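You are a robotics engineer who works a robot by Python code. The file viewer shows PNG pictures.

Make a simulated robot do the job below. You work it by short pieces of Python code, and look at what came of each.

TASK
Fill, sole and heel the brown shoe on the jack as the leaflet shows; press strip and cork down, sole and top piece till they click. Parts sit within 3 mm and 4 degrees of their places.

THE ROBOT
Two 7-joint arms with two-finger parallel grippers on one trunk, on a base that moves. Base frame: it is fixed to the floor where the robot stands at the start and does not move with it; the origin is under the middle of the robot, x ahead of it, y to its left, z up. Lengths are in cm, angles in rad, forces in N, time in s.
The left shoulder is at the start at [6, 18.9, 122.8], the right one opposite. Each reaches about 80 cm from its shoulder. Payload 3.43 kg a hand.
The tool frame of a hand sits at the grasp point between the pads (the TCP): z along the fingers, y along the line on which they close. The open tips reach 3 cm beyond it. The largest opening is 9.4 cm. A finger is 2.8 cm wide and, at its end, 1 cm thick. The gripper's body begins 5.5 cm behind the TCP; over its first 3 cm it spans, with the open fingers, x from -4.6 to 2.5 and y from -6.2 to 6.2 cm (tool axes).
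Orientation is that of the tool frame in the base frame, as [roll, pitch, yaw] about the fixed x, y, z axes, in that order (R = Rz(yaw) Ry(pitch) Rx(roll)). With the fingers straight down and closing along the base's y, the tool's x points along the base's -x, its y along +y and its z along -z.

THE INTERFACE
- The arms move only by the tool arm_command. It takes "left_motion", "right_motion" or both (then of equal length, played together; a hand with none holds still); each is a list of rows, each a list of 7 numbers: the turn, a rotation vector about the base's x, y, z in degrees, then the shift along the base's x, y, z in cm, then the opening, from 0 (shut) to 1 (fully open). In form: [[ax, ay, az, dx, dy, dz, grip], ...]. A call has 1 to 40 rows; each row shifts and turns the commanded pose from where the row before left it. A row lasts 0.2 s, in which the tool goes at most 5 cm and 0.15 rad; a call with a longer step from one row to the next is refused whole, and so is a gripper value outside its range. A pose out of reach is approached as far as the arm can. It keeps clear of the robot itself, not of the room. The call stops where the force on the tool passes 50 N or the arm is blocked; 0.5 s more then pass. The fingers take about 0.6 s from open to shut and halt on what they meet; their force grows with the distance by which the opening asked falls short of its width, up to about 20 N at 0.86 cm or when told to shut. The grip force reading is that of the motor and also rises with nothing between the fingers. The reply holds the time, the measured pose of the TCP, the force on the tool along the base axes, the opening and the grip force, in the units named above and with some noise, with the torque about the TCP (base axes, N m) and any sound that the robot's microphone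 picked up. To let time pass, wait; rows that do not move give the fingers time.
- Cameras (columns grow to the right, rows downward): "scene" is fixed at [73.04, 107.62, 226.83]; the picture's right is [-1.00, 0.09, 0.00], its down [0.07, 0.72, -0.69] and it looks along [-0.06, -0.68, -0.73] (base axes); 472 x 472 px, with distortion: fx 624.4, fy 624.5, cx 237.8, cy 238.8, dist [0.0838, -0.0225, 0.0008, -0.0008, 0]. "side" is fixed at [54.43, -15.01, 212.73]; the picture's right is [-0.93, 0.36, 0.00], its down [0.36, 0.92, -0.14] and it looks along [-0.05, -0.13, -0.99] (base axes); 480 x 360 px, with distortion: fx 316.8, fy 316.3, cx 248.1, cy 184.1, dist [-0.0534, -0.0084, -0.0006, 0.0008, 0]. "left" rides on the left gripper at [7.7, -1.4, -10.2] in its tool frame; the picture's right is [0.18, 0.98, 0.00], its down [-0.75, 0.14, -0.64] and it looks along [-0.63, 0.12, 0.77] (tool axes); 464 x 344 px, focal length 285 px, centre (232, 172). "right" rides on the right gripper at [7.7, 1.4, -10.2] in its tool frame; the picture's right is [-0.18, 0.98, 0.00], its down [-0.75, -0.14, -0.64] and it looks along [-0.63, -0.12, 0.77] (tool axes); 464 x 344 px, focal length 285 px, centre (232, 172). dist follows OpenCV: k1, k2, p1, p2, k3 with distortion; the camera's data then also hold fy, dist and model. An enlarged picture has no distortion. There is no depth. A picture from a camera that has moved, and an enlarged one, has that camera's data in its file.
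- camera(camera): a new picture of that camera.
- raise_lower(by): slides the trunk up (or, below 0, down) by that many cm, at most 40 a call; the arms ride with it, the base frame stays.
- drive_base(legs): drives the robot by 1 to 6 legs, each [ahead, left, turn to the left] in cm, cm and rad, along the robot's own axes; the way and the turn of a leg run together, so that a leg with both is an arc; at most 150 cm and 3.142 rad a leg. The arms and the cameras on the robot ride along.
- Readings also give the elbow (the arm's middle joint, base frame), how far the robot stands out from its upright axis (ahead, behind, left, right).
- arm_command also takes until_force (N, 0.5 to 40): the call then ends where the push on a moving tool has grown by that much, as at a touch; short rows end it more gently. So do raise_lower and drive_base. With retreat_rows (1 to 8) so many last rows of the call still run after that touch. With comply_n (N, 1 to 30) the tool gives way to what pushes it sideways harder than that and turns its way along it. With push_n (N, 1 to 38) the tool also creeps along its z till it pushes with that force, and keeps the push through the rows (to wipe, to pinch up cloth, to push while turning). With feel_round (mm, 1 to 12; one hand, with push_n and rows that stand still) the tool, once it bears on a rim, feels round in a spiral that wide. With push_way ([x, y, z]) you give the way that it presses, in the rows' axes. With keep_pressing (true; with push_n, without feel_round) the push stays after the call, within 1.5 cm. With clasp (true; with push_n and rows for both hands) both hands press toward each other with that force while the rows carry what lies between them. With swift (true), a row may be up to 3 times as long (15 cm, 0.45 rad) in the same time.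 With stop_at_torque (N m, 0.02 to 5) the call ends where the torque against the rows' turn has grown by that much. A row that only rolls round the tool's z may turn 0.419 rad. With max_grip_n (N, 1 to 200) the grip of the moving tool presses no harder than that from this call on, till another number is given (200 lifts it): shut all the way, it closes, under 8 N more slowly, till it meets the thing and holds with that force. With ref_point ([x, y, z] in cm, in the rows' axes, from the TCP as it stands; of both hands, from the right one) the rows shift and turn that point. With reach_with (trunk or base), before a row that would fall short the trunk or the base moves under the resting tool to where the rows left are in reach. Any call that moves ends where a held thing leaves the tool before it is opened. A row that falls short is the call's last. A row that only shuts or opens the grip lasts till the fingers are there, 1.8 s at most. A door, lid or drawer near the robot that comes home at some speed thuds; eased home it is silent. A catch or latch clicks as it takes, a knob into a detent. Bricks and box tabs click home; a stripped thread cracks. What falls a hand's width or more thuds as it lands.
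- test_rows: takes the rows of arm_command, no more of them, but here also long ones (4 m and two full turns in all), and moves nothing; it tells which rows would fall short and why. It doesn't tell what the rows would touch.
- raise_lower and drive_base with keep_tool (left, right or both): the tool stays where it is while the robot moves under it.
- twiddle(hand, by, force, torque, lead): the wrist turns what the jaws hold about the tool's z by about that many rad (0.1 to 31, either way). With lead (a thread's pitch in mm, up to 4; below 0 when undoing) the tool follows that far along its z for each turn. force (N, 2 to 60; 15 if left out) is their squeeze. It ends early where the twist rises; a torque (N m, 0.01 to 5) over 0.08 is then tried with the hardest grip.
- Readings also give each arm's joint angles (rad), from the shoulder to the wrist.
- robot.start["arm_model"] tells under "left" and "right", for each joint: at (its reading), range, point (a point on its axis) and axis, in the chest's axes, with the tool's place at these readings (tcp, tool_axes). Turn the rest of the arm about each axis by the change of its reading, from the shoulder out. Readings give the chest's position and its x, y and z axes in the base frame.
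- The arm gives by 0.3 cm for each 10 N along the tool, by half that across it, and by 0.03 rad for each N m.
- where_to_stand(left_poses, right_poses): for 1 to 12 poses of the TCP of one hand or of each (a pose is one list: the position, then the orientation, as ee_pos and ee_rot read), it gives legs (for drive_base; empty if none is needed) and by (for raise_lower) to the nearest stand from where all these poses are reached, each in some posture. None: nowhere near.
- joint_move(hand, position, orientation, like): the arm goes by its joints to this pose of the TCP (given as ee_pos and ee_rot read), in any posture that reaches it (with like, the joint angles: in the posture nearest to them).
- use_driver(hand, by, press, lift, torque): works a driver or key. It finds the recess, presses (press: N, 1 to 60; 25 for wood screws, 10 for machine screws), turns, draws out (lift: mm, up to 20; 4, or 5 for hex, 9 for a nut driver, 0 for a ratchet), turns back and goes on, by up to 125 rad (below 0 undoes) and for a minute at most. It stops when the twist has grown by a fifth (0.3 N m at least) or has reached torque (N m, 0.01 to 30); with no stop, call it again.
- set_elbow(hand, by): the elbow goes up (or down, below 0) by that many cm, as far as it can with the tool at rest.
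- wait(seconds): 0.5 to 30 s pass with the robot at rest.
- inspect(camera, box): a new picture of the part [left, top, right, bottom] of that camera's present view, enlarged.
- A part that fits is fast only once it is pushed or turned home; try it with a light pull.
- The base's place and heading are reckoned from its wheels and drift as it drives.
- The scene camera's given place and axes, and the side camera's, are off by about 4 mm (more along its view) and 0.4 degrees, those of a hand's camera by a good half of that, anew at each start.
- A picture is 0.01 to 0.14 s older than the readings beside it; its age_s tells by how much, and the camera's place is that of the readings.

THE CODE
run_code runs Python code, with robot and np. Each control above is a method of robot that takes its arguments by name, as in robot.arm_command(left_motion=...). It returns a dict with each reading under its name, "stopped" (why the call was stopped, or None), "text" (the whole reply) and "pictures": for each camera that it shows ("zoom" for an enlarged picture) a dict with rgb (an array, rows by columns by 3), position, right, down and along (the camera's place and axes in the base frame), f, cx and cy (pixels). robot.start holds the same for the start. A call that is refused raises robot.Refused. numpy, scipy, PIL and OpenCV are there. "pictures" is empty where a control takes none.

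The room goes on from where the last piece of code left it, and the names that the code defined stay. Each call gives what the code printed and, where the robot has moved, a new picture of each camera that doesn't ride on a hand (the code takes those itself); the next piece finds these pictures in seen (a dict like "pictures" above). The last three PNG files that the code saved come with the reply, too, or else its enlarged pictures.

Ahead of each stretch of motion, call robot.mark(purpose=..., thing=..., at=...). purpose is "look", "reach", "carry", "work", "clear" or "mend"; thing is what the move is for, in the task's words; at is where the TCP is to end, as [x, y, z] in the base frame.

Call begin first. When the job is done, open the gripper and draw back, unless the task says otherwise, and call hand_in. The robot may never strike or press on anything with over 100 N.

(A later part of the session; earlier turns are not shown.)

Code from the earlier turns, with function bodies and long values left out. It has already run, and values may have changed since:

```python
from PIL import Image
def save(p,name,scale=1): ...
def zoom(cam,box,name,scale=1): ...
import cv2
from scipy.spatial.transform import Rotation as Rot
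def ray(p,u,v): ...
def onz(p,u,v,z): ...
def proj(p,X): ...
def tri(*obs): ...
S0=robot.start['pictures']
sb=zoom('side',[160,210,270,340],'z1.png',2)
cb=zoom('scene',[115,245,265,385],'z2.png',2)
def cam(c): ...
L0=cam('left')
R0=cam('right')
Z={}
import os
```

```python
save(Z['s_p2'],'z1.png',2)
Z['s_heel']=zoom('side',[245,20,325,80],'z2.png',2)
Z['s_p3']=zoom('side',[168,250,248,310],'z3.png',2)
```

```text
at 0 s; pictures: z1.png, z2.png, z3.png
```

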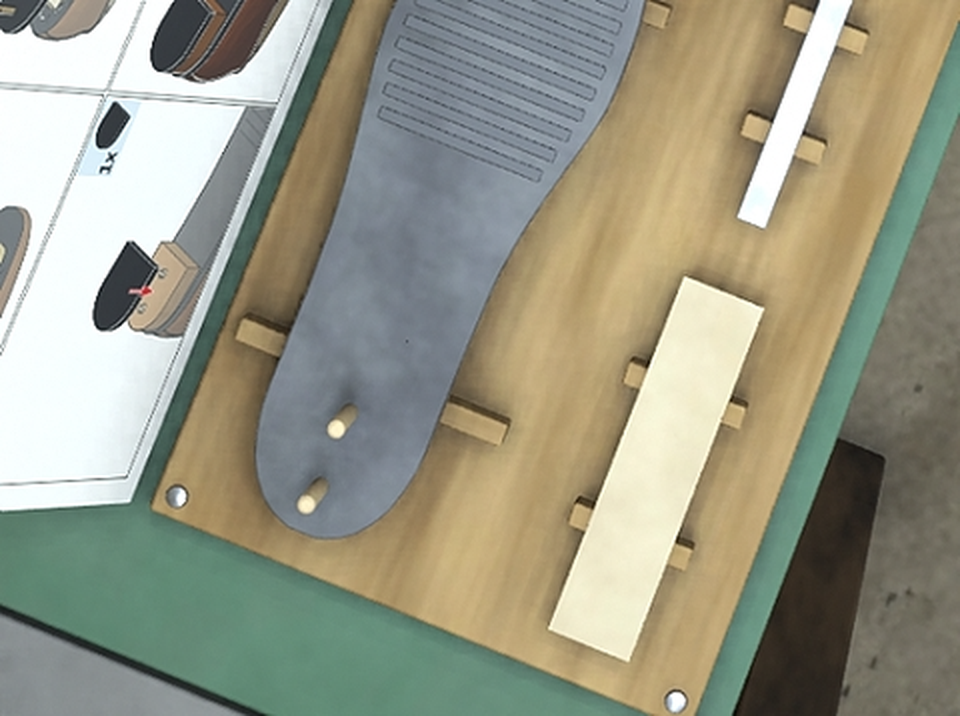

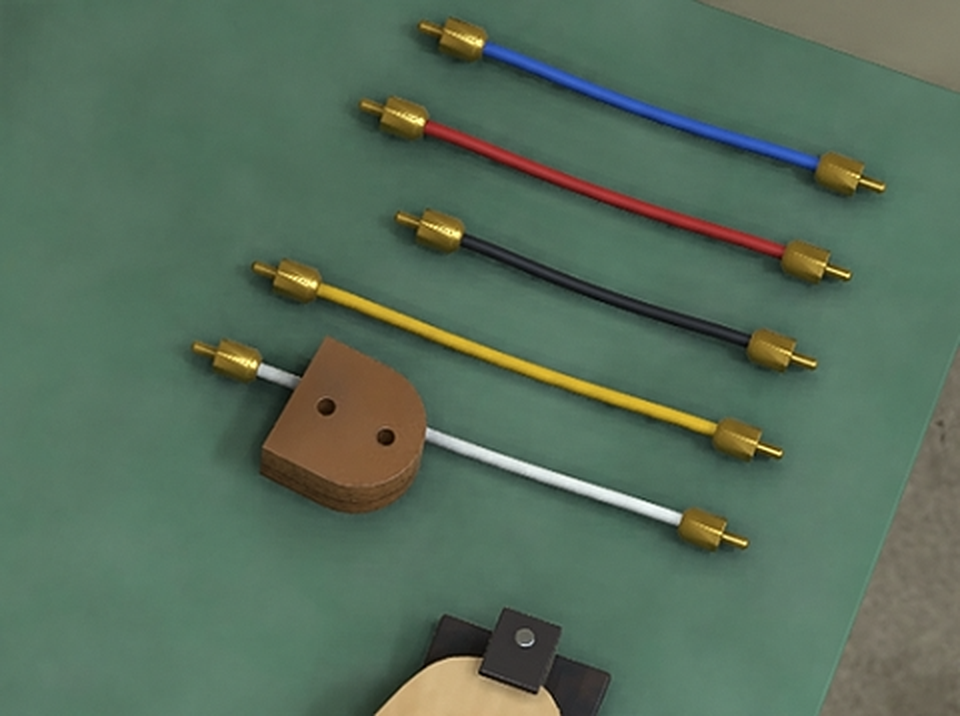

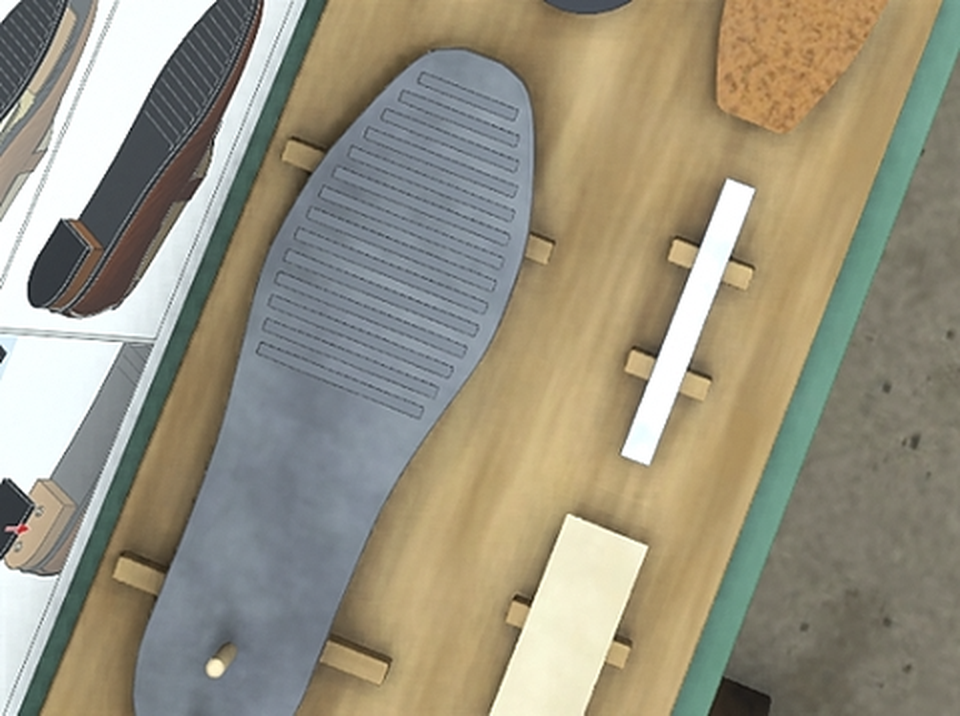

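```python
from scipy.optimize import least_squares
for k in Z: Z[k]['cam']='scene' if k[0]=='c' else 'side'
sb['cam']='side';cb['cam']='scene';L0['cam']='left';R0['cam']='right'
OBS=[]
def ob(p,s=2,sig=0.7,**kw):
    for n,(u,v) in kw.items(): OBS.append((p,n,u/s,v/s,sig))
ob(Z['c_shoe'],gHL=(258,518),gHR=(294,541),gTL=(488,303),gTR=(524,324),jTR=(747,567),jHL=(139,895))
ob(Z['s_shoe'],gHL=(331,578),gHR=(362,591),gTL=(435,316),gTR=(465,327),jHR=(425,689))
ob(Z['c_p1'],tpL=(272,134),tpR=(436,258),shTL=(376,571),shTR=(411,594),shHL=(113,843),shHR=(149,864),b2=(849,319),jHR=(692,18))
ob(Z['s_p1'],tpL=(346,171),tpR=(487,219),shTL=(528,512),shTR=(555,523),b2=(783,166))
ob(Z['s_p3'],shTL=(726,178),shTR=(755,188),shHL=(621,455),shHR=(649,465),stTL=(568,513),stTR=(648,545))
ob(Z['c_p2'],stTL=(774,352),stTR=(873,416),stHL=(412,724),stHR=(514,792),b3=(557,895),peg1=(231,310),peg2=(152,386))
ob(Z['s_p2'],stTL=(684,276),stTR=(764,308),stHL=(548,629),stHR=(629,662),b3=(676,701),b4=(177,495),peg1=(337,428),peg2=(306,504))
ob(sb,b1=(448,53)); ob(cb,b1=(576,87),b4=(14,622))
ob(Z['c_heel'],h1=(378,451),h2=(441,485),hc1=(293,467),hc2=(396,398))
ob(Z['s_heel'],h1=(326,406),h2=(386,437),hc1=(263,448),hc2=(327,337))
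ob(R0,b2=(524,366),jHR=(403,410),jTR=(146,306),sig=1)
ob(L0,shTR=(52,238),shTL=(43,250),sig=1)
def corr(p,c):
    q=dict(p);R=np.stack([p['right'],p['down'],p['along']],1)
    U,_,Vt=np.linalg.svd(R);R=U@Vt
    R2=R@Rot.from_rotvec(c[:3]).as_matrix()
    q['right'],q['down'],q['along']=R2.T
    q['position']=np.array(p['position'])+R@c[3:6]
    return q
CN=['scene','side','left','right']
PRI={'scene':[.007]*3+[.4,.4,.8],'side':[.007]*3+[.4,.4,.8],'left':[.004]*3+[.22,.22,.4],'right':[.004]*3+[.22,.22,.4]}
def BA0(OBS):
    names=[n for n in dict.fromkeys(o[1] for o in OBS) if len({o[0]['cam'] for o in OBS if o[1]==n})>1]
    X0=np.array([tri(*[(o[0],o[2],o[3]) for o in OBS if o[1]==n])[0] for n in names])
    def f(x):
        C={c:x[6*i:6*i+6] for i,c in enumerate(CN)};X=dict(zip(names,x[24:].reshape(-1,3)));r=[]
        for p,n,u,v,s in OBS:
            if n in X: r+=list((proj(corr(p,C[p['cam']]),X[n])[0]-[u,v])/s)
        for c in CN: r+=list(C[c]/PRI[c])
        for g in (['b1','b2','b3','b4'],['stTL','stTR','stHL','stHR'],['gHL','gHR','gTL','gTR']):
            z=np.array([X[n][2] for n in g]); r+=list((z-z.mean())/0.03)
        return np.array(r)
    s=least_squares(f,np.r_[np.zeros(24),X0.ravel()],x_scale='jac')
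    return {c:s.x[6*i:6*i+6] for i,c in enumerate(CN)},dict(zip(names,s.x[24:].reshape(-1,3))),s
C,X,s=BA0(OBS)
print(np.sqrt(np.mean(s.fun**2)),np.abs(s.fun).max())
for c in CN: print(c,np.degrees(C[c][:3]),C[c][3:])
d=X['b3']-X['b2']+X['b4']-X['b1'];thb=np.arctan2(d[1],d[0])-np.pi/2;print('bench heading',thb,np.degrees(thb))
RB=Rot.from_rotvec([0,0,thb]).as_matrix()
for n in X: print(n,X[n],RB.T@X[n])
```

```text
0.29336415924567255 1.0127881873906965
scene [ 0.02  0.41 -0.17] [ 0.1   0.19 -0.24]
side [ 0.02 -0.09  0.04] [-0.09 -0.05  0.03]
left [ 0.02 -0.08  0.  ] [-0.08 -0.01 -0.19]
right [-0.02  0.06  0.  ] [0.06 0.01 0.08]
bench heading -0.736966927026975 -42.225094559371385
gHL [ 59.18 -26.18  94.33] [61.42 20.39 94.33]
gHR [ 58.34 -25.31  94.32] [60.21 20.46 94.32]
gTL [ 52.37 -33.67  94.34] [61.41 10.26 94.34]
gTR [ 51.51 -32.86  94.32] [60.23 10.28 94.32]
jTR [ 44.24 -36.99  80.52] [57.62  2.34 80.52]
jHR [ 57.81 -22.    80.49] [57.6  22.56 80.49]
tpL [ 69.   -17.09  82.72] [62.58 33.72 82.72]
tpR [ 65.14 -13.81  81.35] [57.52 33.55 81.35]
shTL [67.36 -4.04 81.43] [52.6  42.27 81.43]
shTR [66.57 -3.36 81.32] [51.55 42.25 81.32]
shHL [74.07  3.35 81.4 ] [52.6  52.26 81.4 ]
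shHR [73.27  4.01 81.38] [51.56 52.21 81.38]
b2 [ 54.92 -11.77  80.29] [48.58 28.19 80.29]
stTL [76.45  4.52 81.4 ] [53.57 54.72 81.4 ]
stTR [74.24  6.52 81.39] [50.6  54.72 81.39]
stHL [84.88 13.82 81.39] [53.57 67.28 81.39]
stHR [82.65 15.81 81.4 ] [50.58 67.25 81.4 ]
b3 [81.82 17.84 80.31] [48.6  68.2  80.31]
peg1 [88.62  4.48 84.57] [62.61 62.88 84.57]
peg2 [90.39  6.42 84.58] [62.62 65.5  84.58]
b4 [95.69  5.26 80.29] [67.32 68.2  80.29]
b1 [ 68.85 -24.34  80.3 ] [67.35 28.24 80.3 ]
h1 [ 16.88 -83.57  81.49] [ 68.66 -50.54  81.49]
h2 [ 15.23 -81.5   81.57] [ 66.05 -50.11  81.57]
hc1 [ 19.85 -82.74  81.66] [ 70.31 -47.93  81.66]
hc2 [ 15.8  -86.13  81.64] [ 69.59 -53.16  81.64]
at 0 s; pictures: none, as the robot has not moved
```

```python
from PIL import ImageDraw
def cp(p): return corr(p,C[p['cam']])
def ortho(p,a0,a1,b0,b1,z,res=0.03,R=None,O=np.zeros(3),grid=1,raw=False):
    # picture: right = -b, up = +a ; z may be a function of (a,b)
    R=RB if R is None else R
    bs=np.arange(b1,b0,-res)-res/2; as_=np.arange(a1,a0,-res)-res/2
    B,A=np.meshgrid(bs,as_)
    Zz=z(A,B) if callable(z) else np.full_like(A,z)
    P=np.stack([A,B,Zz],-1).reshape(-1,3)@R.T+O
    uv=proj(p,P).reshape(A.shape+(2,)).astype(np.float32)-0.5
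    im=cv2.remap(np.asarray(p['rgb']).astype(np.uint8),uv[...,0],uv[...,1],cv2.INTER_CUBIC)
    if raw: return im,A,B
    I=Image.fromarray(im);D=ImageDraw.Draw(I,'RGBA')
    if grid:
        for a in np.arange(np.ceil(a0),a1,grid):
            y=(a1-a)/res;D.line([(0,y),(I.width,y)],fill=(0,255,255,50));D.text((2,y-5),'%g'%a,fill=(255,0,0))
        for b in np.arange(np.ceil(b0),b1,grid):
            x=(b1-b)/res;D.line([(x,0),(x,I.height)],fill=(0,255,255,50));D.text((x-5,2),'%g'%b,fill=(255,0,0))
    return I
def stack(ims,name,h=False):
    if h:
        W=sum(i.width for i in ims);H=max(i.height for i in ims);o=Image.new('RGB',(W,H));x=0
        for i in ims:o.paste(i,(x,0));x+=i.width
    else:
        W=max(i.width for i in ims);H=sum(i.height for i in ims);o=Image.new('RGB',(W,H));y=0
        for i in ims:o.paste(i,(0,y));y+=i.height
    o.save(name)
stack([ortho(cp(Z['s_shoe']),55,66.5,-2.5,25.5,94.1,0.025),ortho(cp(Z['c_shoe']),55,66.5,-2.5,25.5,94.1,0.025)],'z1.png')
Z['s_sole']=zoom('side',[160,245,250,320],'z2.png');Z['s_sole']['cam']='side'
Z['c_sole']=zoom('scene',[122,275,202,355],'z2.png');Z['c_sole']['cam']='scene'
stack([ortho(cp(Z['s_sole']),57,68.5,41,69,82.0,0.025),ortho(cp(Z['c_sole']),57,68.5,41,69,82.0,0.025)],'z2.png')
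stack([ortho(cp(Z['s_p1']),48,66,30,43,81.6,0.025),ortho(cp(Z['c_p1']),48,66,30,43,81.6,0.025)],'z3.png',True)
```

```text
at 0 s; pictures: z1.png, z2.png, z3.png
```

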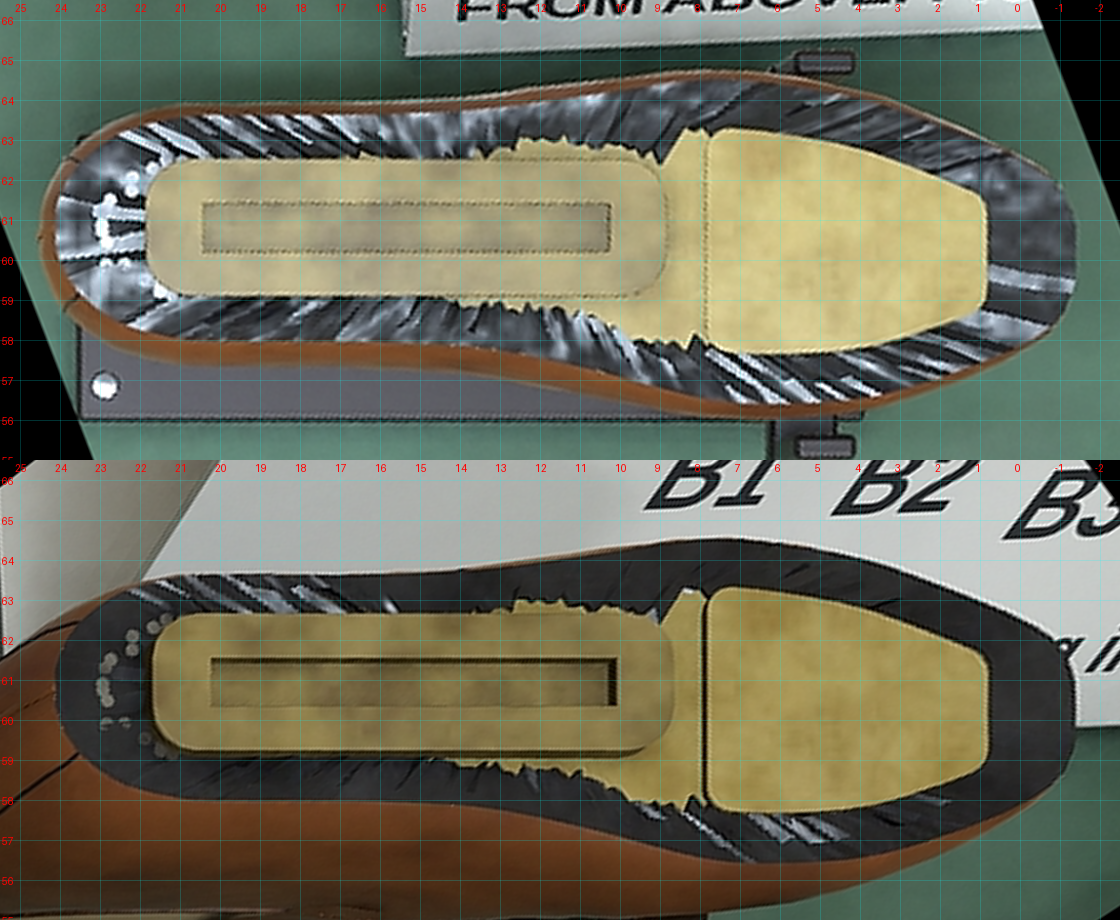

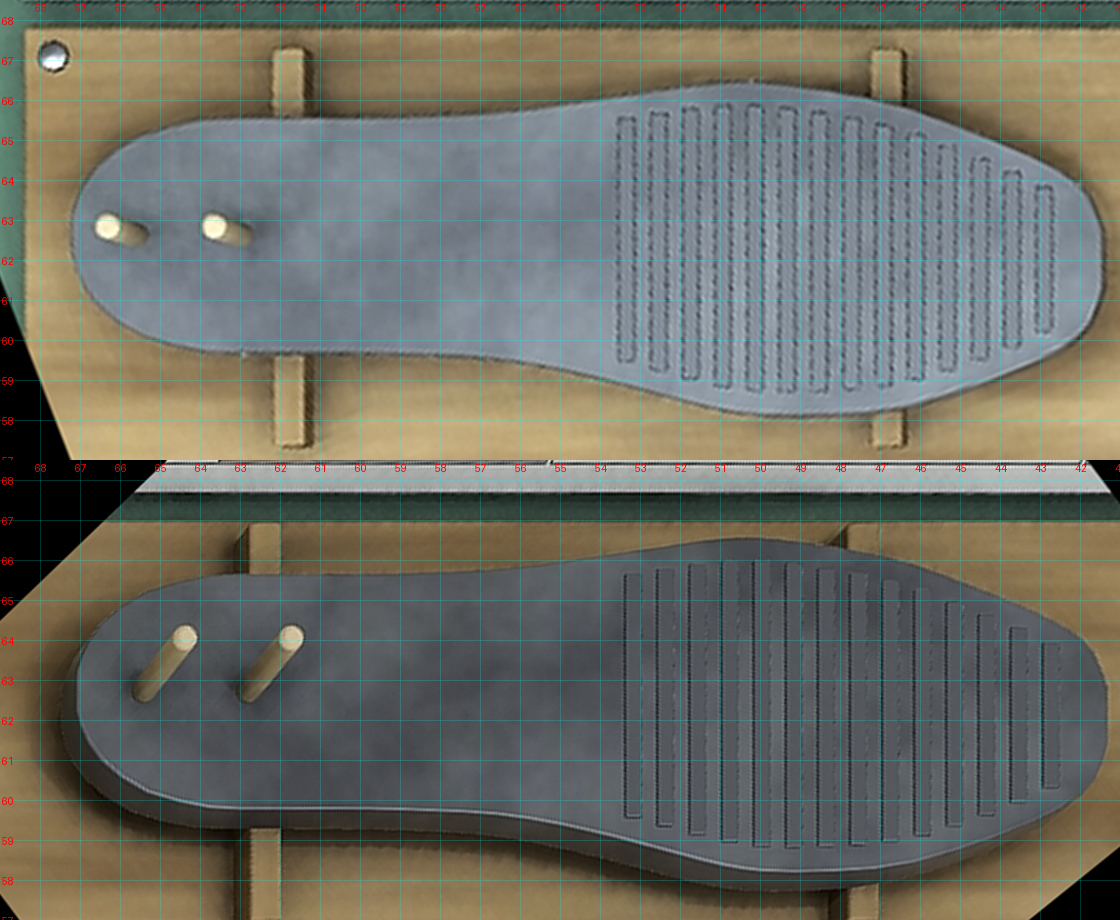

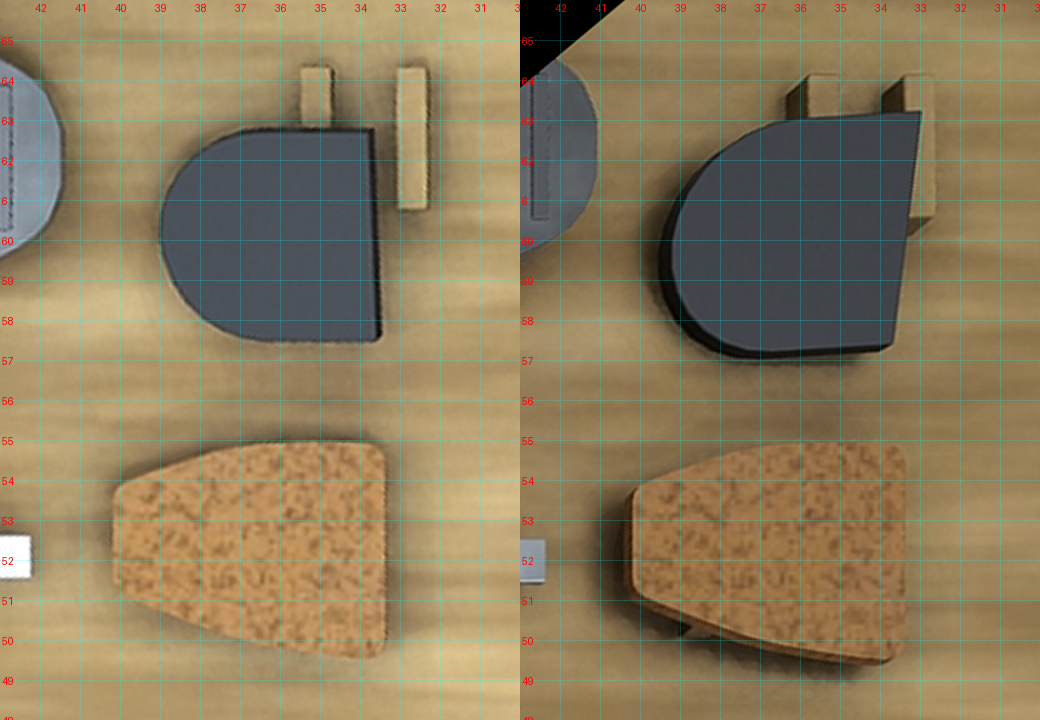

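```python
Z['c_lh']=zoom('scene',[255,280,335,360],'z1.png',2);Z['c_lh']['cam']='scene'
Lz1=zoom('left',[90,75,190,150],'a.png',1);Lz2=zoom('left',[290,110,390,185],'b.png',1)
stack([Image.open('a.png').resize((696,516)),Image.open('b.png').resize((696,516))],'z2.png',True)
os.remove('a.png');os.remove('b.png')
zz=zoom('side',[270,100,480,300],'z3.png',2)
sc=dict(S0['scene'],cam='scene');sd=dict(S0['side'],cam='side')
for n,a,b in [('leaf1 top L',(55,252),(107,315)),('leaf1 top R',(163,168),(155,196)),('leaf1 foot R',(205,249),(207,216)),('leaf2 topL',(193,151),(175,166)),('leaf2 topR',(268,87),(216,59))]:
    P,e=tri((cp(sc),*a),(cp(sd),*b));print(n,RB.T@P,e)
for i in range(4):
    r=robot.camera(camera='left');print(r['pictures']['left']['position'],r.get('left_ee_pos'),r['text'][:200])
```

```text
leaf1 top L [ 83.68  69.03 106.17] [0.11, 0.11]
leaf1 top R [ 84.1   26.88 105.96] [0.02, 0.02]
leaf1 foot R [68.63 27.15 80.65] [0.22, 0.22]
leaf2 topL [ 82.08  14.93 105.68] [0.25, 0.25]
leaf2 topR [ 83.45 -26.93 106.2 ] [0.0, 0.0]
[ 45.3   18.14 111.53] None taken
[ 45.3   18.14 111.53] None taken
[ 45.3   18.14 111.53] None taken
[ 45.3   18.14 111.53] None taken
at 0 s; pictures: z1.png, z2.png, z3.png
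```

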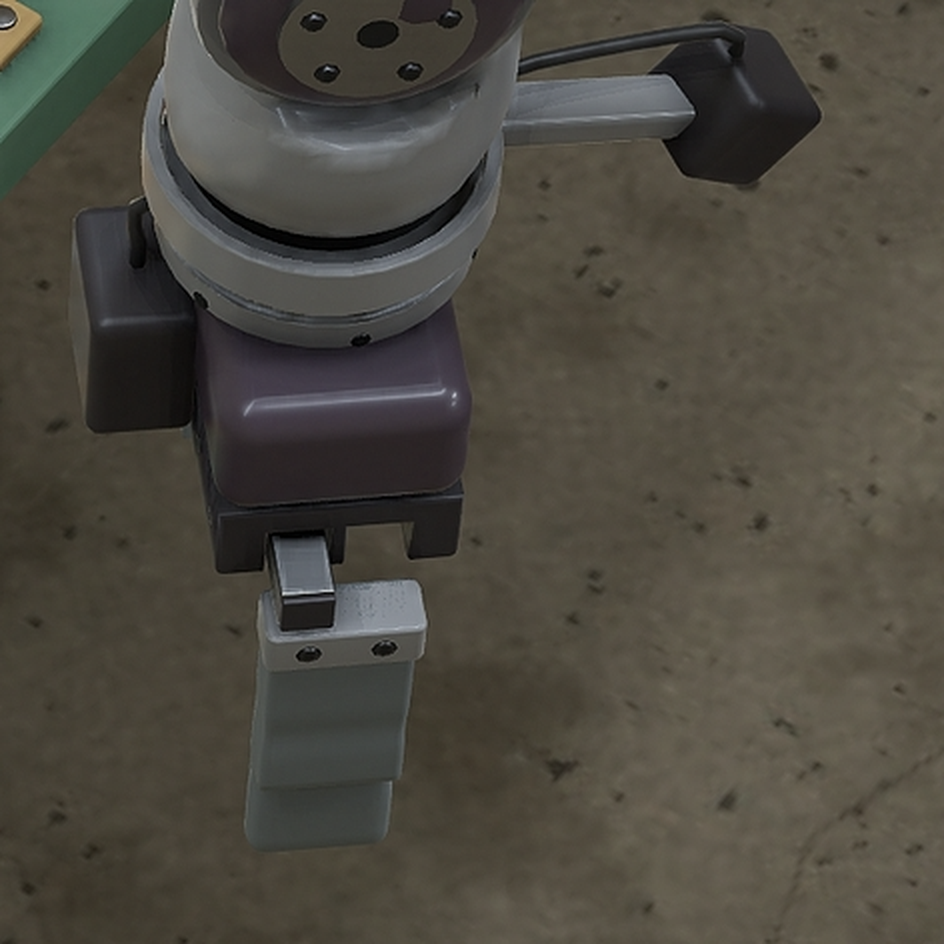

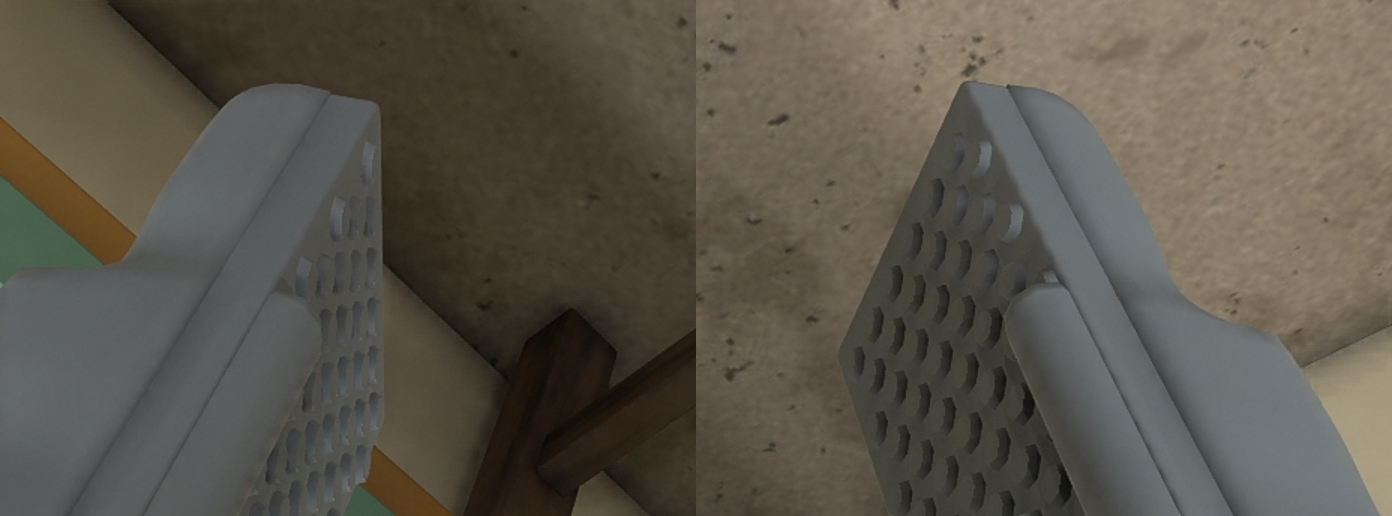

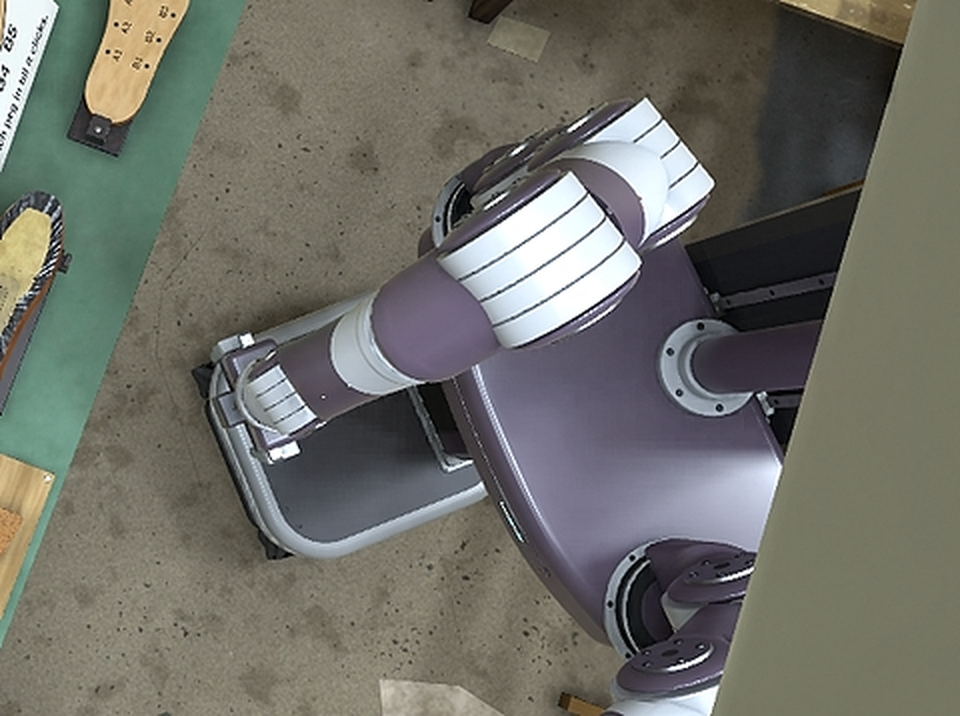

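```python
zz['cam']='side'
print('base front',onz(cp(zz),205/2,400/2,28),onz(cp(zz),270/2,535/2,28),onz(cp(zz),265/2,555/2,8))
for z in (100,108): print('chest front',onz(cp(zz),500/2,520/2,z))
print('bench edge',RB.T@onz(cp(zz),0,650/2,79.7),RB.T@onz(cp(zz),243/2,0,79.7))
AM=robot.start['arm_model']
def fk(h,q):
    m=AM[h];P=np.array(m['tcp'],float);R=np.array(m['tool_axes'],float).T;pts=[np.array(p,float) for p in m['point']]
    for i in range(6,-1,-1):
        ax=np.array(m['axis'][i]);ax=ax/np.linalg.norm(ax);Q=Rot.from_rotvec(ax*(q[i]-m['at'][i])).as_matrix();o=np.array(m['point'][i])
        P=o+Q@(P-o);R=Q@R
        for j in range(i+1,7): pts[j]=o+Q@(pts[j]-o)
    return P,R,pts
RD=np.diag([-1.,1,-1])
def Rz(t): return Rot.from_rotvec([0,0,t]).as_matrix()
def ik(h,P,R,q0=None):
    m=AM[h];q0=np.array(m['at']) if q0 is None else q0;lo,hi=np.array(m['range']).T
    def f(q):
        p,r,_=fk(h,q);return np.r_[p-P,30*Rot.from_matrix(r@R.T).as_rotvec(),0.01*(q-q0)]
    s=least_squares(f,np.clip(q0,lo+.03,hi-.03),bounds=(lo+.02,hi-.02));return s.x,np.linalg.norm(s.fun[:6])
T=[('left','shank',(52.1,47.2,84),-90),('left','strip',(52.1,61,84),-90),('left','cork',(52.3,36,84),90),('left','sole',(62.6,56,84),-90),('left','soleup',(62.6,56,104),-90),('left','top',(60,35,84),-90),('left','shoe',(60.8,15.3,97),-90),('left','toe',(60.5,4,103),-90),('right','heel',(68,-50.3,83),0),('right','heelup',(66,-48,100),0),('right','seat',(60.8,21,104),-90)]
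for a0,b0,h0 in [(22,3,0),(24,3,0),(24,5,0)]:
    print(a0,b0,h0)
    for h,n,P,y in T:
        Pc=Rz(-h0)@(np.array(P)-[a0,b0,122.76]);q,e=ik(h,Pc,Rz(np.radians(y)-h0)@RD);print('  ',n,round(e,2),q)
```

```text
base front [ 25.43 -13.14  28.  ] [23.83 11.46 28.  ] [22.77 17.33  8.  ]
chest front [ 13.4    8.13 100.  ]
chest front [ 16.31   6.48 108.  ]
bench edge [46.59 48.84 79.7 ] [ 46.97 -37.45  79.7 ]
22 3 0
   shank 0.0 [ 0.81  1.01  0.35  1.71 -0.01  0.07 -2.36]
   strip 0.0 [ 1.02  1.23  0.17  1.29 -0.    0.45 -2.58]
   cork 0.0 [ 0.52  0.88  0.55  1.84  0.   -0.13  1.04]
   sole 0.0 [ 0.78  1.32  0.11  1.16 -0.    0.55 -2.35]
   soleup 0.0 [ 0.78  0.86  0.05  1.42 -0.    0.82 -2.35]
   top 0.0 [ 0.39  0.99  0.39  1.7  -0.01  0.07 -1.95]
   shoe 0.0 [-0.2   0.59  0.33  1.97  0.    0.25 -1.38]
   toe 0.0 [-0.5   0.54  0.21  1.9   0.    0.49 -1.07]
   heel 0.0 [ 0.71  1.52  0.02  0.85 -0.    0.76 -0.71]
   heelup 0.0 [ 0.7   0.92  0.14  1.28 -0.    0.79 -0.7 ]
   seat 0.0 [-0.84  0.84  0.13  1.32  0.    0.86  2.41]
24 3 0
   shank 0.0 [ 0.85  1.1   0.17  1.88 -1.2   0.   -1.22]
   strip 0.0 [ 1.05  1.2   0.19  1.33 -0.    0.41 -2.62]
   cork 0.0 [ 0.56  0.86  0.59  1.88  0.   -0.19  1.01]
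   sole 0.0 [ 0.81  1.27  0.14  1.23 -0.    0.5  -2.37]
   soleup 0.0 [ 0.81  0.81  0.07  1.49 -0.    0.78 -2.37]
   top 0.0 [ 0.41  0.99  0.37  1.78 -0.98  0.   -1.  ]
   shoe 0.0 [-0.21  0.55  0.36  2.03  0.    0.2  -1.37]
   toe 0.0 [-0.53  0.5   0.23  1.97  0.    0.45 -1.05]
   heel 0.0 [ 0.73  1.44  0.08  0.95 -0.    0.68 -0.73]
   heelup 0.0 [ 0.73  0.87  0.17  1.36 -0.    0.74 -0.72]
   seat 0.0 [-0.87  0.79  0.16  1.38  0.    0.82  2.44]
24 5 0
   shank 0.0 [ 0.81  0.92  0.5   1.73 -1.18  0.   -1.2 ]
   strip 0.0 [ 1.03  1.16  0.23  1.4  -0.    0.35 -2.6 ]
   cork 0.0 [ 0.49  0.85  0.61  1.9   0.   -0.22  1.07]
   sole 0.0 [ 0.78  1.23  0.17  1.3  -0.    0.44 -2.34]
   soleup 0.0 [ 0.77  0.76  0.09  1.55 -0.    0.74 -2.34]
   top 0.0 [ 0.35  0.91  0.51  1.72 -0.95  0.   -0.97]
   shoe 0.0 [-0.27  0.56  0.35  2.02  0.    0.21 -1.31]
   toe 0.0 [-0.57  0.52  0.22  1.93  0.    0.47 -1.  ]
   heel 0.0 [ 0.76  1.51  0.03  0.86 -0.    0.75 -0.76]
   heelup 0.0 [ 0.76  0.92  0.15  1.29 -0.    0.79 -0.75]
   seat 0.0 [-0.84  0.74  0.18  1.45  0.    0.77  2.41]
at 0 s; pictures: none, as the robot has not moved
```

```python
from scipy.spatial.transform import Slerp
ST=dict(robot.start);LOG=[]
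def upd(r):
    for k,v in r.items():
        if k not in('pictures',): ST[k]=v
    LOG.append({k:v for k,v in r.items() if k!='pictures'})
    return r
def pose(h):
    return np.array(ST[h+'_ee_pos'],float),Rot.from_euler('xyz',ST[h+'_ee_rot']).as_matrix()
GR={'left':1.0,'right':1.0}
def mkrows(h,wps,vmax=4.0,wmax=0.125,n=None,rnd=2.0,start=None,g0=None,ease=True):
    # wps: list of (P,R,grip); corners are rounded, speed eased in and out
    P0,R0_=pose(h) if start is None else start
    Ps=[P0]+[np.array(w[0],float) for w in wps];Rs=[R0_]+[w[1] for w in wps];Gs=[GR[h] if g0 is None else g0]+[w[2] for w in wps]
    cost=[max(np.linalg.norm(Ps[i+1]-Ps[i])/vmax,np.linalg.norm(Rot.from_matrix(Rs[i+1]@Rs[i].T).as_rotvec())/wmax,1e-3) for i in range(len(wps))]
    s=np.r_[0,np.cumsum(cost)];Tt=s[-1]
    M=2000;ss=np.linspace(0,Tt,M)
    PP=np.stack([np.interp(ss,s,np.array(Ps)[:,k]) for k in range(3)],1)
    if len(wps)>1 and rnd>0:
        w=max(1,min(int(rnd/vmax/Tt*M),M//3));pad=np.vstack([2*PP[0]-PP[w:0:-1],PP,2*PP[-1]-PP[-2:-w-2:-1]])
        ker=np.ones(2*w+1)/(2*w+1);PP=np.stack([np.convolve(pad[:,k],ker,'valid') for k in range(3)],1)
    sl=Slerp(s,Rot.from_matrix(np.array(Rs)))
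    N=n or int(np.ceil(Tt))+(2 if ease and Tt>1 else 0)
    v=np.ones(N)
    if ease and N>=5: v[0]=v[-1]=0.3;v[1]=v[-2]=0.7
    elif ease and N>=3: v[0]=v[-1]=0.5
    t=np.r_[0,np.cumsum(v)]/v.sum()*Tt;t=np.clip(t,0,Tt)
    Pt=np.stack([np.interp(t,ss,PP[:,k]) for k in range(3)],1);Rt=sl(t);Gt=np.interp(t,s,Gs)
    return [list(map(float,np.r_[np.degrees((Rt[i+1]*Rt[i].inv()).as_rotvec()),Pt[i+1]-Pt[i],Gt[i+1]])) for i in range(N)]
def show(r,h):
    P,R=pose(h)
    print('t',r.get('time_s'),'stopped',r['stopped'],h,'P',P,'bench',RB.T@P,'rot',ST[h+'_ee_rot'],'F',ST[h+'_force'],'T',ST[h+'_ft_torque'],'w',ST[h+'_grip_width'],'gf',ST[h+'_grasp_force'])
    for l in r['text'].split('\n'):
        if not l.startswith(('left_','right_','time_s','trunk travel','robot x','stands out','chest')): print('  >',l)
def run(h,rows,**kw):
    r=upd(robot.arm_command(**{h+'_motion':rows},**kw));GR[h]=rows[-1][6];show(r,h);return r
rl=mkrows('left',[((29.4,44.2,93.5),Rz(-np.pi/2)@RD,0.34)])
rr=mkrows('right',[((30,-36,102.5),RD,0.8)],n=len(rl))
print(len(rl));print(robot.test_rows(left_motion=rl,right_motion=rr)['text'])
D=RB@np.array([22.5,3,0])-[-0.18,0.04,0];leg=Rz(-thb/2)@D/np.sinc(thb/2/np.pi);print(D,leg)
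stack([ortho(cp(Z['s_p3']),48,56,41,55,81.3,0.02),ortho(cp(Z['s_p2']),48,56,54,68,81.3,0.02)],'z1.png')
stack([ortho(cp(Z['s_heel']),60,77,-58,-44,81.6,0.025),ortho(cp(Z['c_heel']),60,77,-58,-44,81.6,0.025)],'z2.png',True)
```

```text
15
every row is in reach
[ 18.86 -12.94   0.  ] [22.76 -5.4   0.  ]
at 0 s; pictures: scene, side, z1.png, z2.png
```

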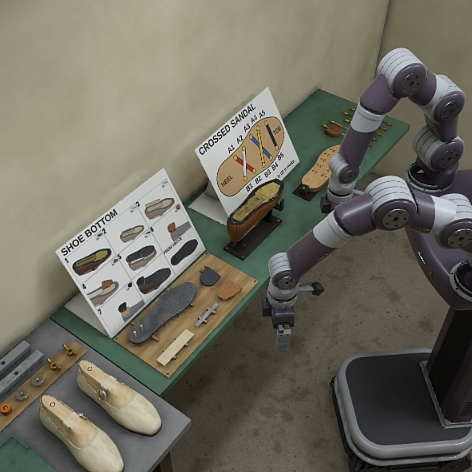

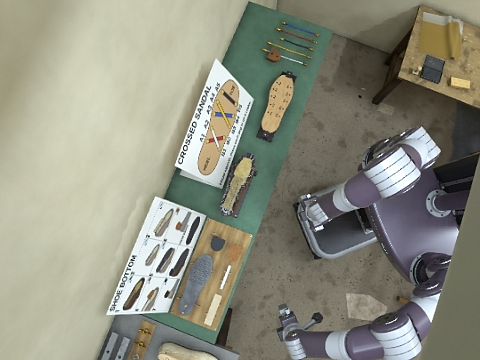

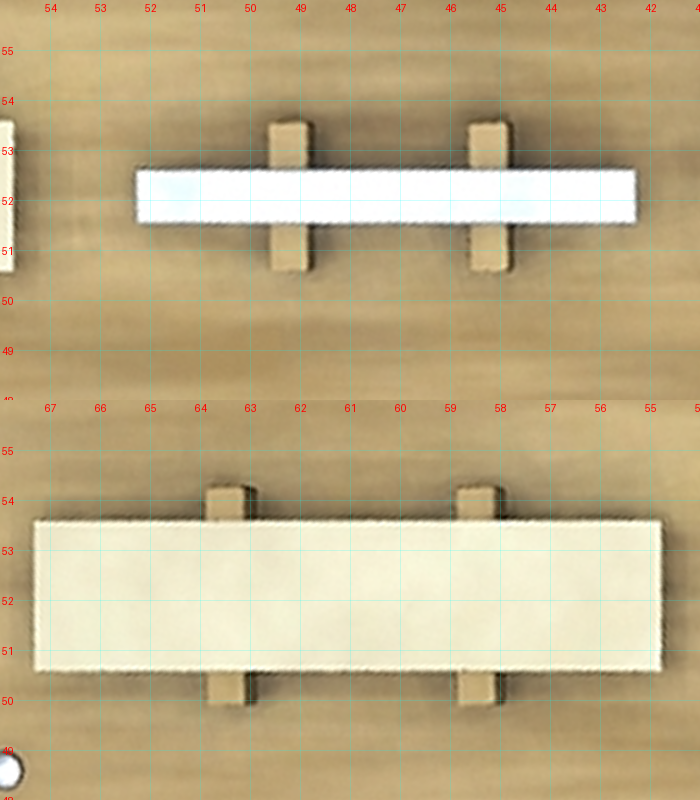

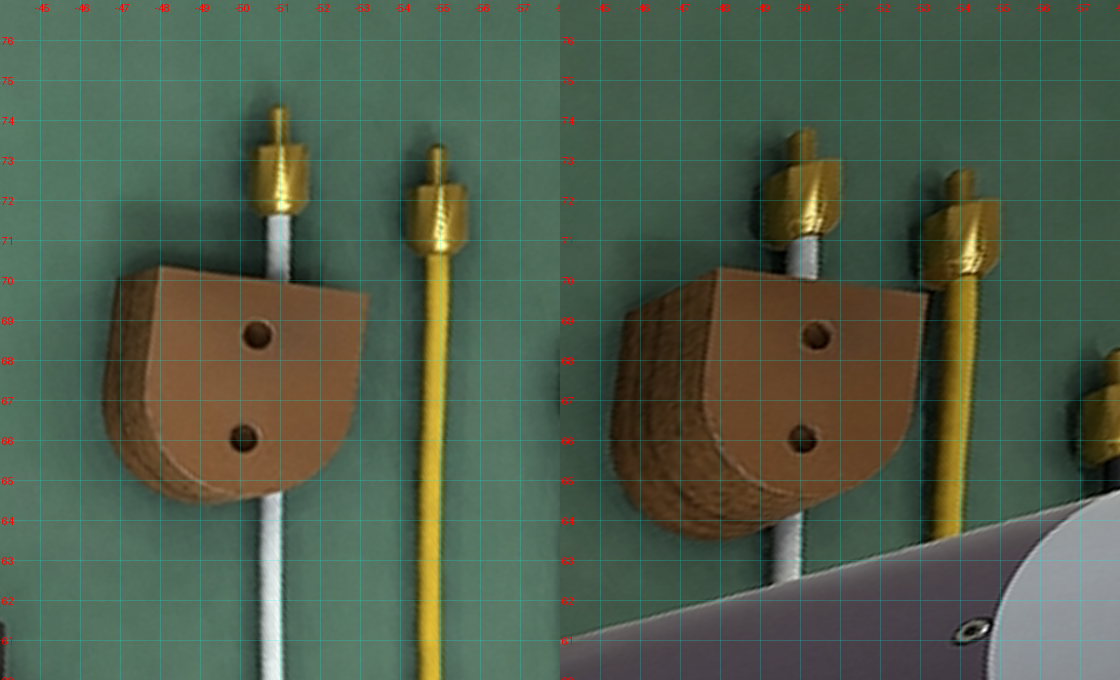

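```python
robot.mark(purpose='reach',thing='steel shank (first part of the filling)',at=list(map(float,RB@np.array([52.08,47.25,84.1]))))
r=upd(robot.arm_command(left_motion=rl,right_motion=rr));GR['left']=0.34;GR['right']=0.8;show(r,'left');show(r,'right')
if r['stopped'] is None:
    r=upd(robot.drive_base(legs=[[float(leg[0]),float(leg[1]),float(thb)]]));print(r['text'])
    print(RB.T@np.r_[r['robot x, y, heading'][:2],0],RB.T@pose('left')[0])
    p=cam('left');save(p,'z1.png',2)
```

```text
t 4.3 stopped None left P [29.37 44.07 93.56] bench [-7.87 52.37 93.56] rot [3.14, -0.003, 1.566] F [-0.2, -0.4, 0.1] T [0.0, -0.01, 0.01] w 3.23 gf 0.1
  > left joints allow a turn about the tool's z of: [0.524, -5.411]
  > right joints allow a turn about the tool's z of: [3.491, -2.269]
t 4.3 stopped None right P [ 29.99 -35.93 102.79] bench [ 46.35  -6.45 102.79] rot [-3.138, -0.002, -3.139] F [-0.7, 0.4, 0.7] T [0.02, -0.01, -0.01] w 7.5 gf 0.1
  > left joints allow a turn about the tool's z of: [0.524, -5.411]
  > right joints allow a turn about the tool's z of: [3.491, -2.269]
time_s: 7.0
left_ee_pos: [70.23, -0.3, 93.59]
left_ee_rot: [3.141, 0.0, 0.821]
left_force: [-0.3, -1.0, -0.1]
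left_ft_torque: [0.02, -0.02, -0.02]
left_grip_width: 3.23
left_grasp_force: 0.1
left_joint angles: [0.827, 0.681, 0.372, 1.89, 0.003, 0.195, -2.407]
left_elbow: [61.43, -1.17, 140.12]
right_ee_pos: [16.19, -59.76, 102.68]
right_ee_rot: [-3.139, -0.003, 2.397]
right_force: [-0.4, 0.1, 0.8]
right_ft_torque: [0.01, -0.01, -0.01]
right_grip_width: 7.5
right_grasp_force: 0.0
right_joint angles: [0.623, 0.276, 0.445, 2.093, -0.01, 0.33, -0.616]
right_elbow: [13.94, -47.57, 147.77]
trunk travel left (down, up): [-80.0, 19.0]
robot x, y, heading: [18.53, -12.52, -0.746]
stands out: [35.4, 25.4, 54.5, 41.3]
chest position: [18.86, -12.87, 122.65]
chest axes: [[0.7343, -0.6788, -0.0016], [0.6788, 0.7343, -0.0002], [0.0014, -0.0009, 1.0]]
[22.14  3.18  0.  ] [52.21 46.98 93.59]
at 7 s; pictures: scene, side, z1.png
```

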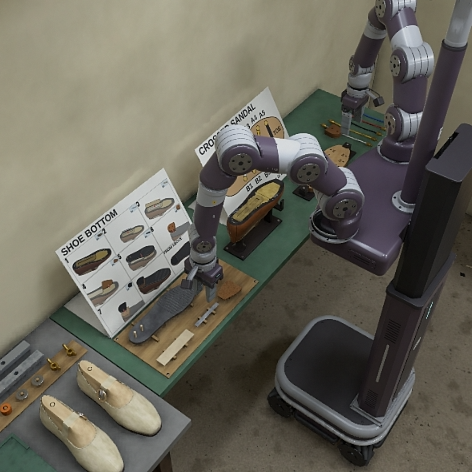

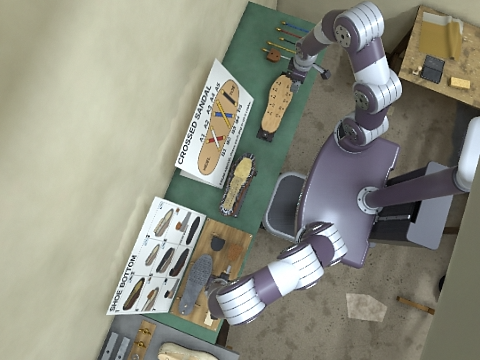

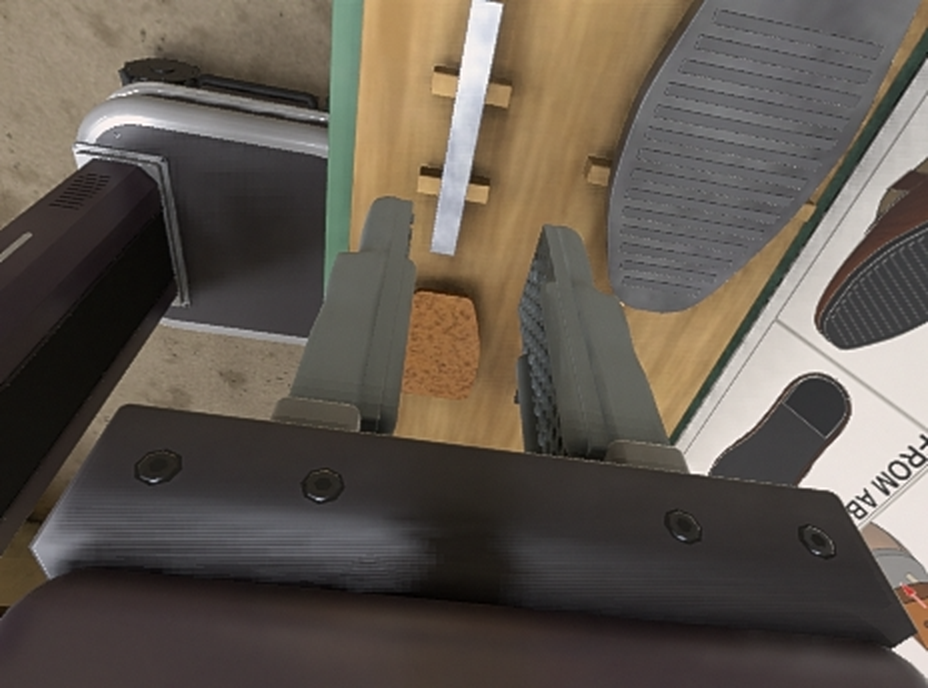

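```python
def big(c,box=None,k=4):
    base=cam(c);H,W=base['rgb'].shape[:2]
    if box is None: box=[0,0,W,H]
    tw,th=W/k,H/k;m=3
    nx=int(np.ceil((box[2]-box[0]-tw)/(tw-2*m)))+1;ny=int(np.ceil((box[3]-box[1]-th)/(th-2*m)))+1
    xs=np.linspace(box[0],max(box[0],box[2]-tw),max(nx,1));ys=np.linspace(box[1],max(box[1],box[3]-th),max(ny,1))
    F=base['f']*k;cx=(base['cx']-box[0])*k;cy=(base['cy']-box[1])*k
    OW,OH=int((box[2]-box[0])*k),int((box[3]-box[1])*k)
    acc=np.zeros((OH,OW,3),np.float32);wt=np.zeros((OH,OW),np.float32)
    U,V=np.meshgrid(np.arange(OW)+.5,np.arange(OH)+.5)
    for y in ys:
        for x in xs:
            z=robot.inspect(camera=c,box=[int(round(x)),int(round(y)),min(W,int(round(x+tw))),min(H,int(round(y+th)))])['pictures']['zoom']
            u=((U-cx)/F*z['f']+z['cx']-.5).astype(np.float32);v=((V-cy)/F*z['f']+z['cy']-.5).astype(np.float32)
            h,w=z['rgb'].shape[:2];ww=np.clip(np.minimum(np.minimum(u+.6,w-.4-u),np.minimum(v+.6,h-.4-v)),0,20)
            acc+=cv2.remap(np.asarray(z['rgb']).astype(np.float32),u,v,cv2.INTER_CUBIC,borderMode=cv2.BORDER_REPLICATE)*ww[...,None];wt+=ww
    out={kk:z[kk] for kk in('position','right','down','along')}
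    out.update(f=F,cx=cx,cy=cy,rgb=np.clip(acc/np.maximum(wt,1e-6)[...,None],0,255).astype(np.uint8),cam=c)
    if c in('left','right'): out['tcp']=pose(c);out['w']=ST[c+'_grip_width']
    return out
H1=big('left',[150,0,464,230],4);save(H1,'z1.png')
Z['c_h1']=zoom('scene',[170,250,250,330],'z2.png',2);Z['c_h1']['cam']='scene'
P,R=pose('left');print(R.T@(H1['position']-P),R.T@H1['right'],R.T@H1['down'],R.T@H1['along'])
```

```text
[  7.53  -1.32 -10.15] [0.18 0.98 0.  ] [-0.75  0.14 -0.64] [-0.63  0.12  0.77]
at 7 s; pictures: z1.png, z2.png
```

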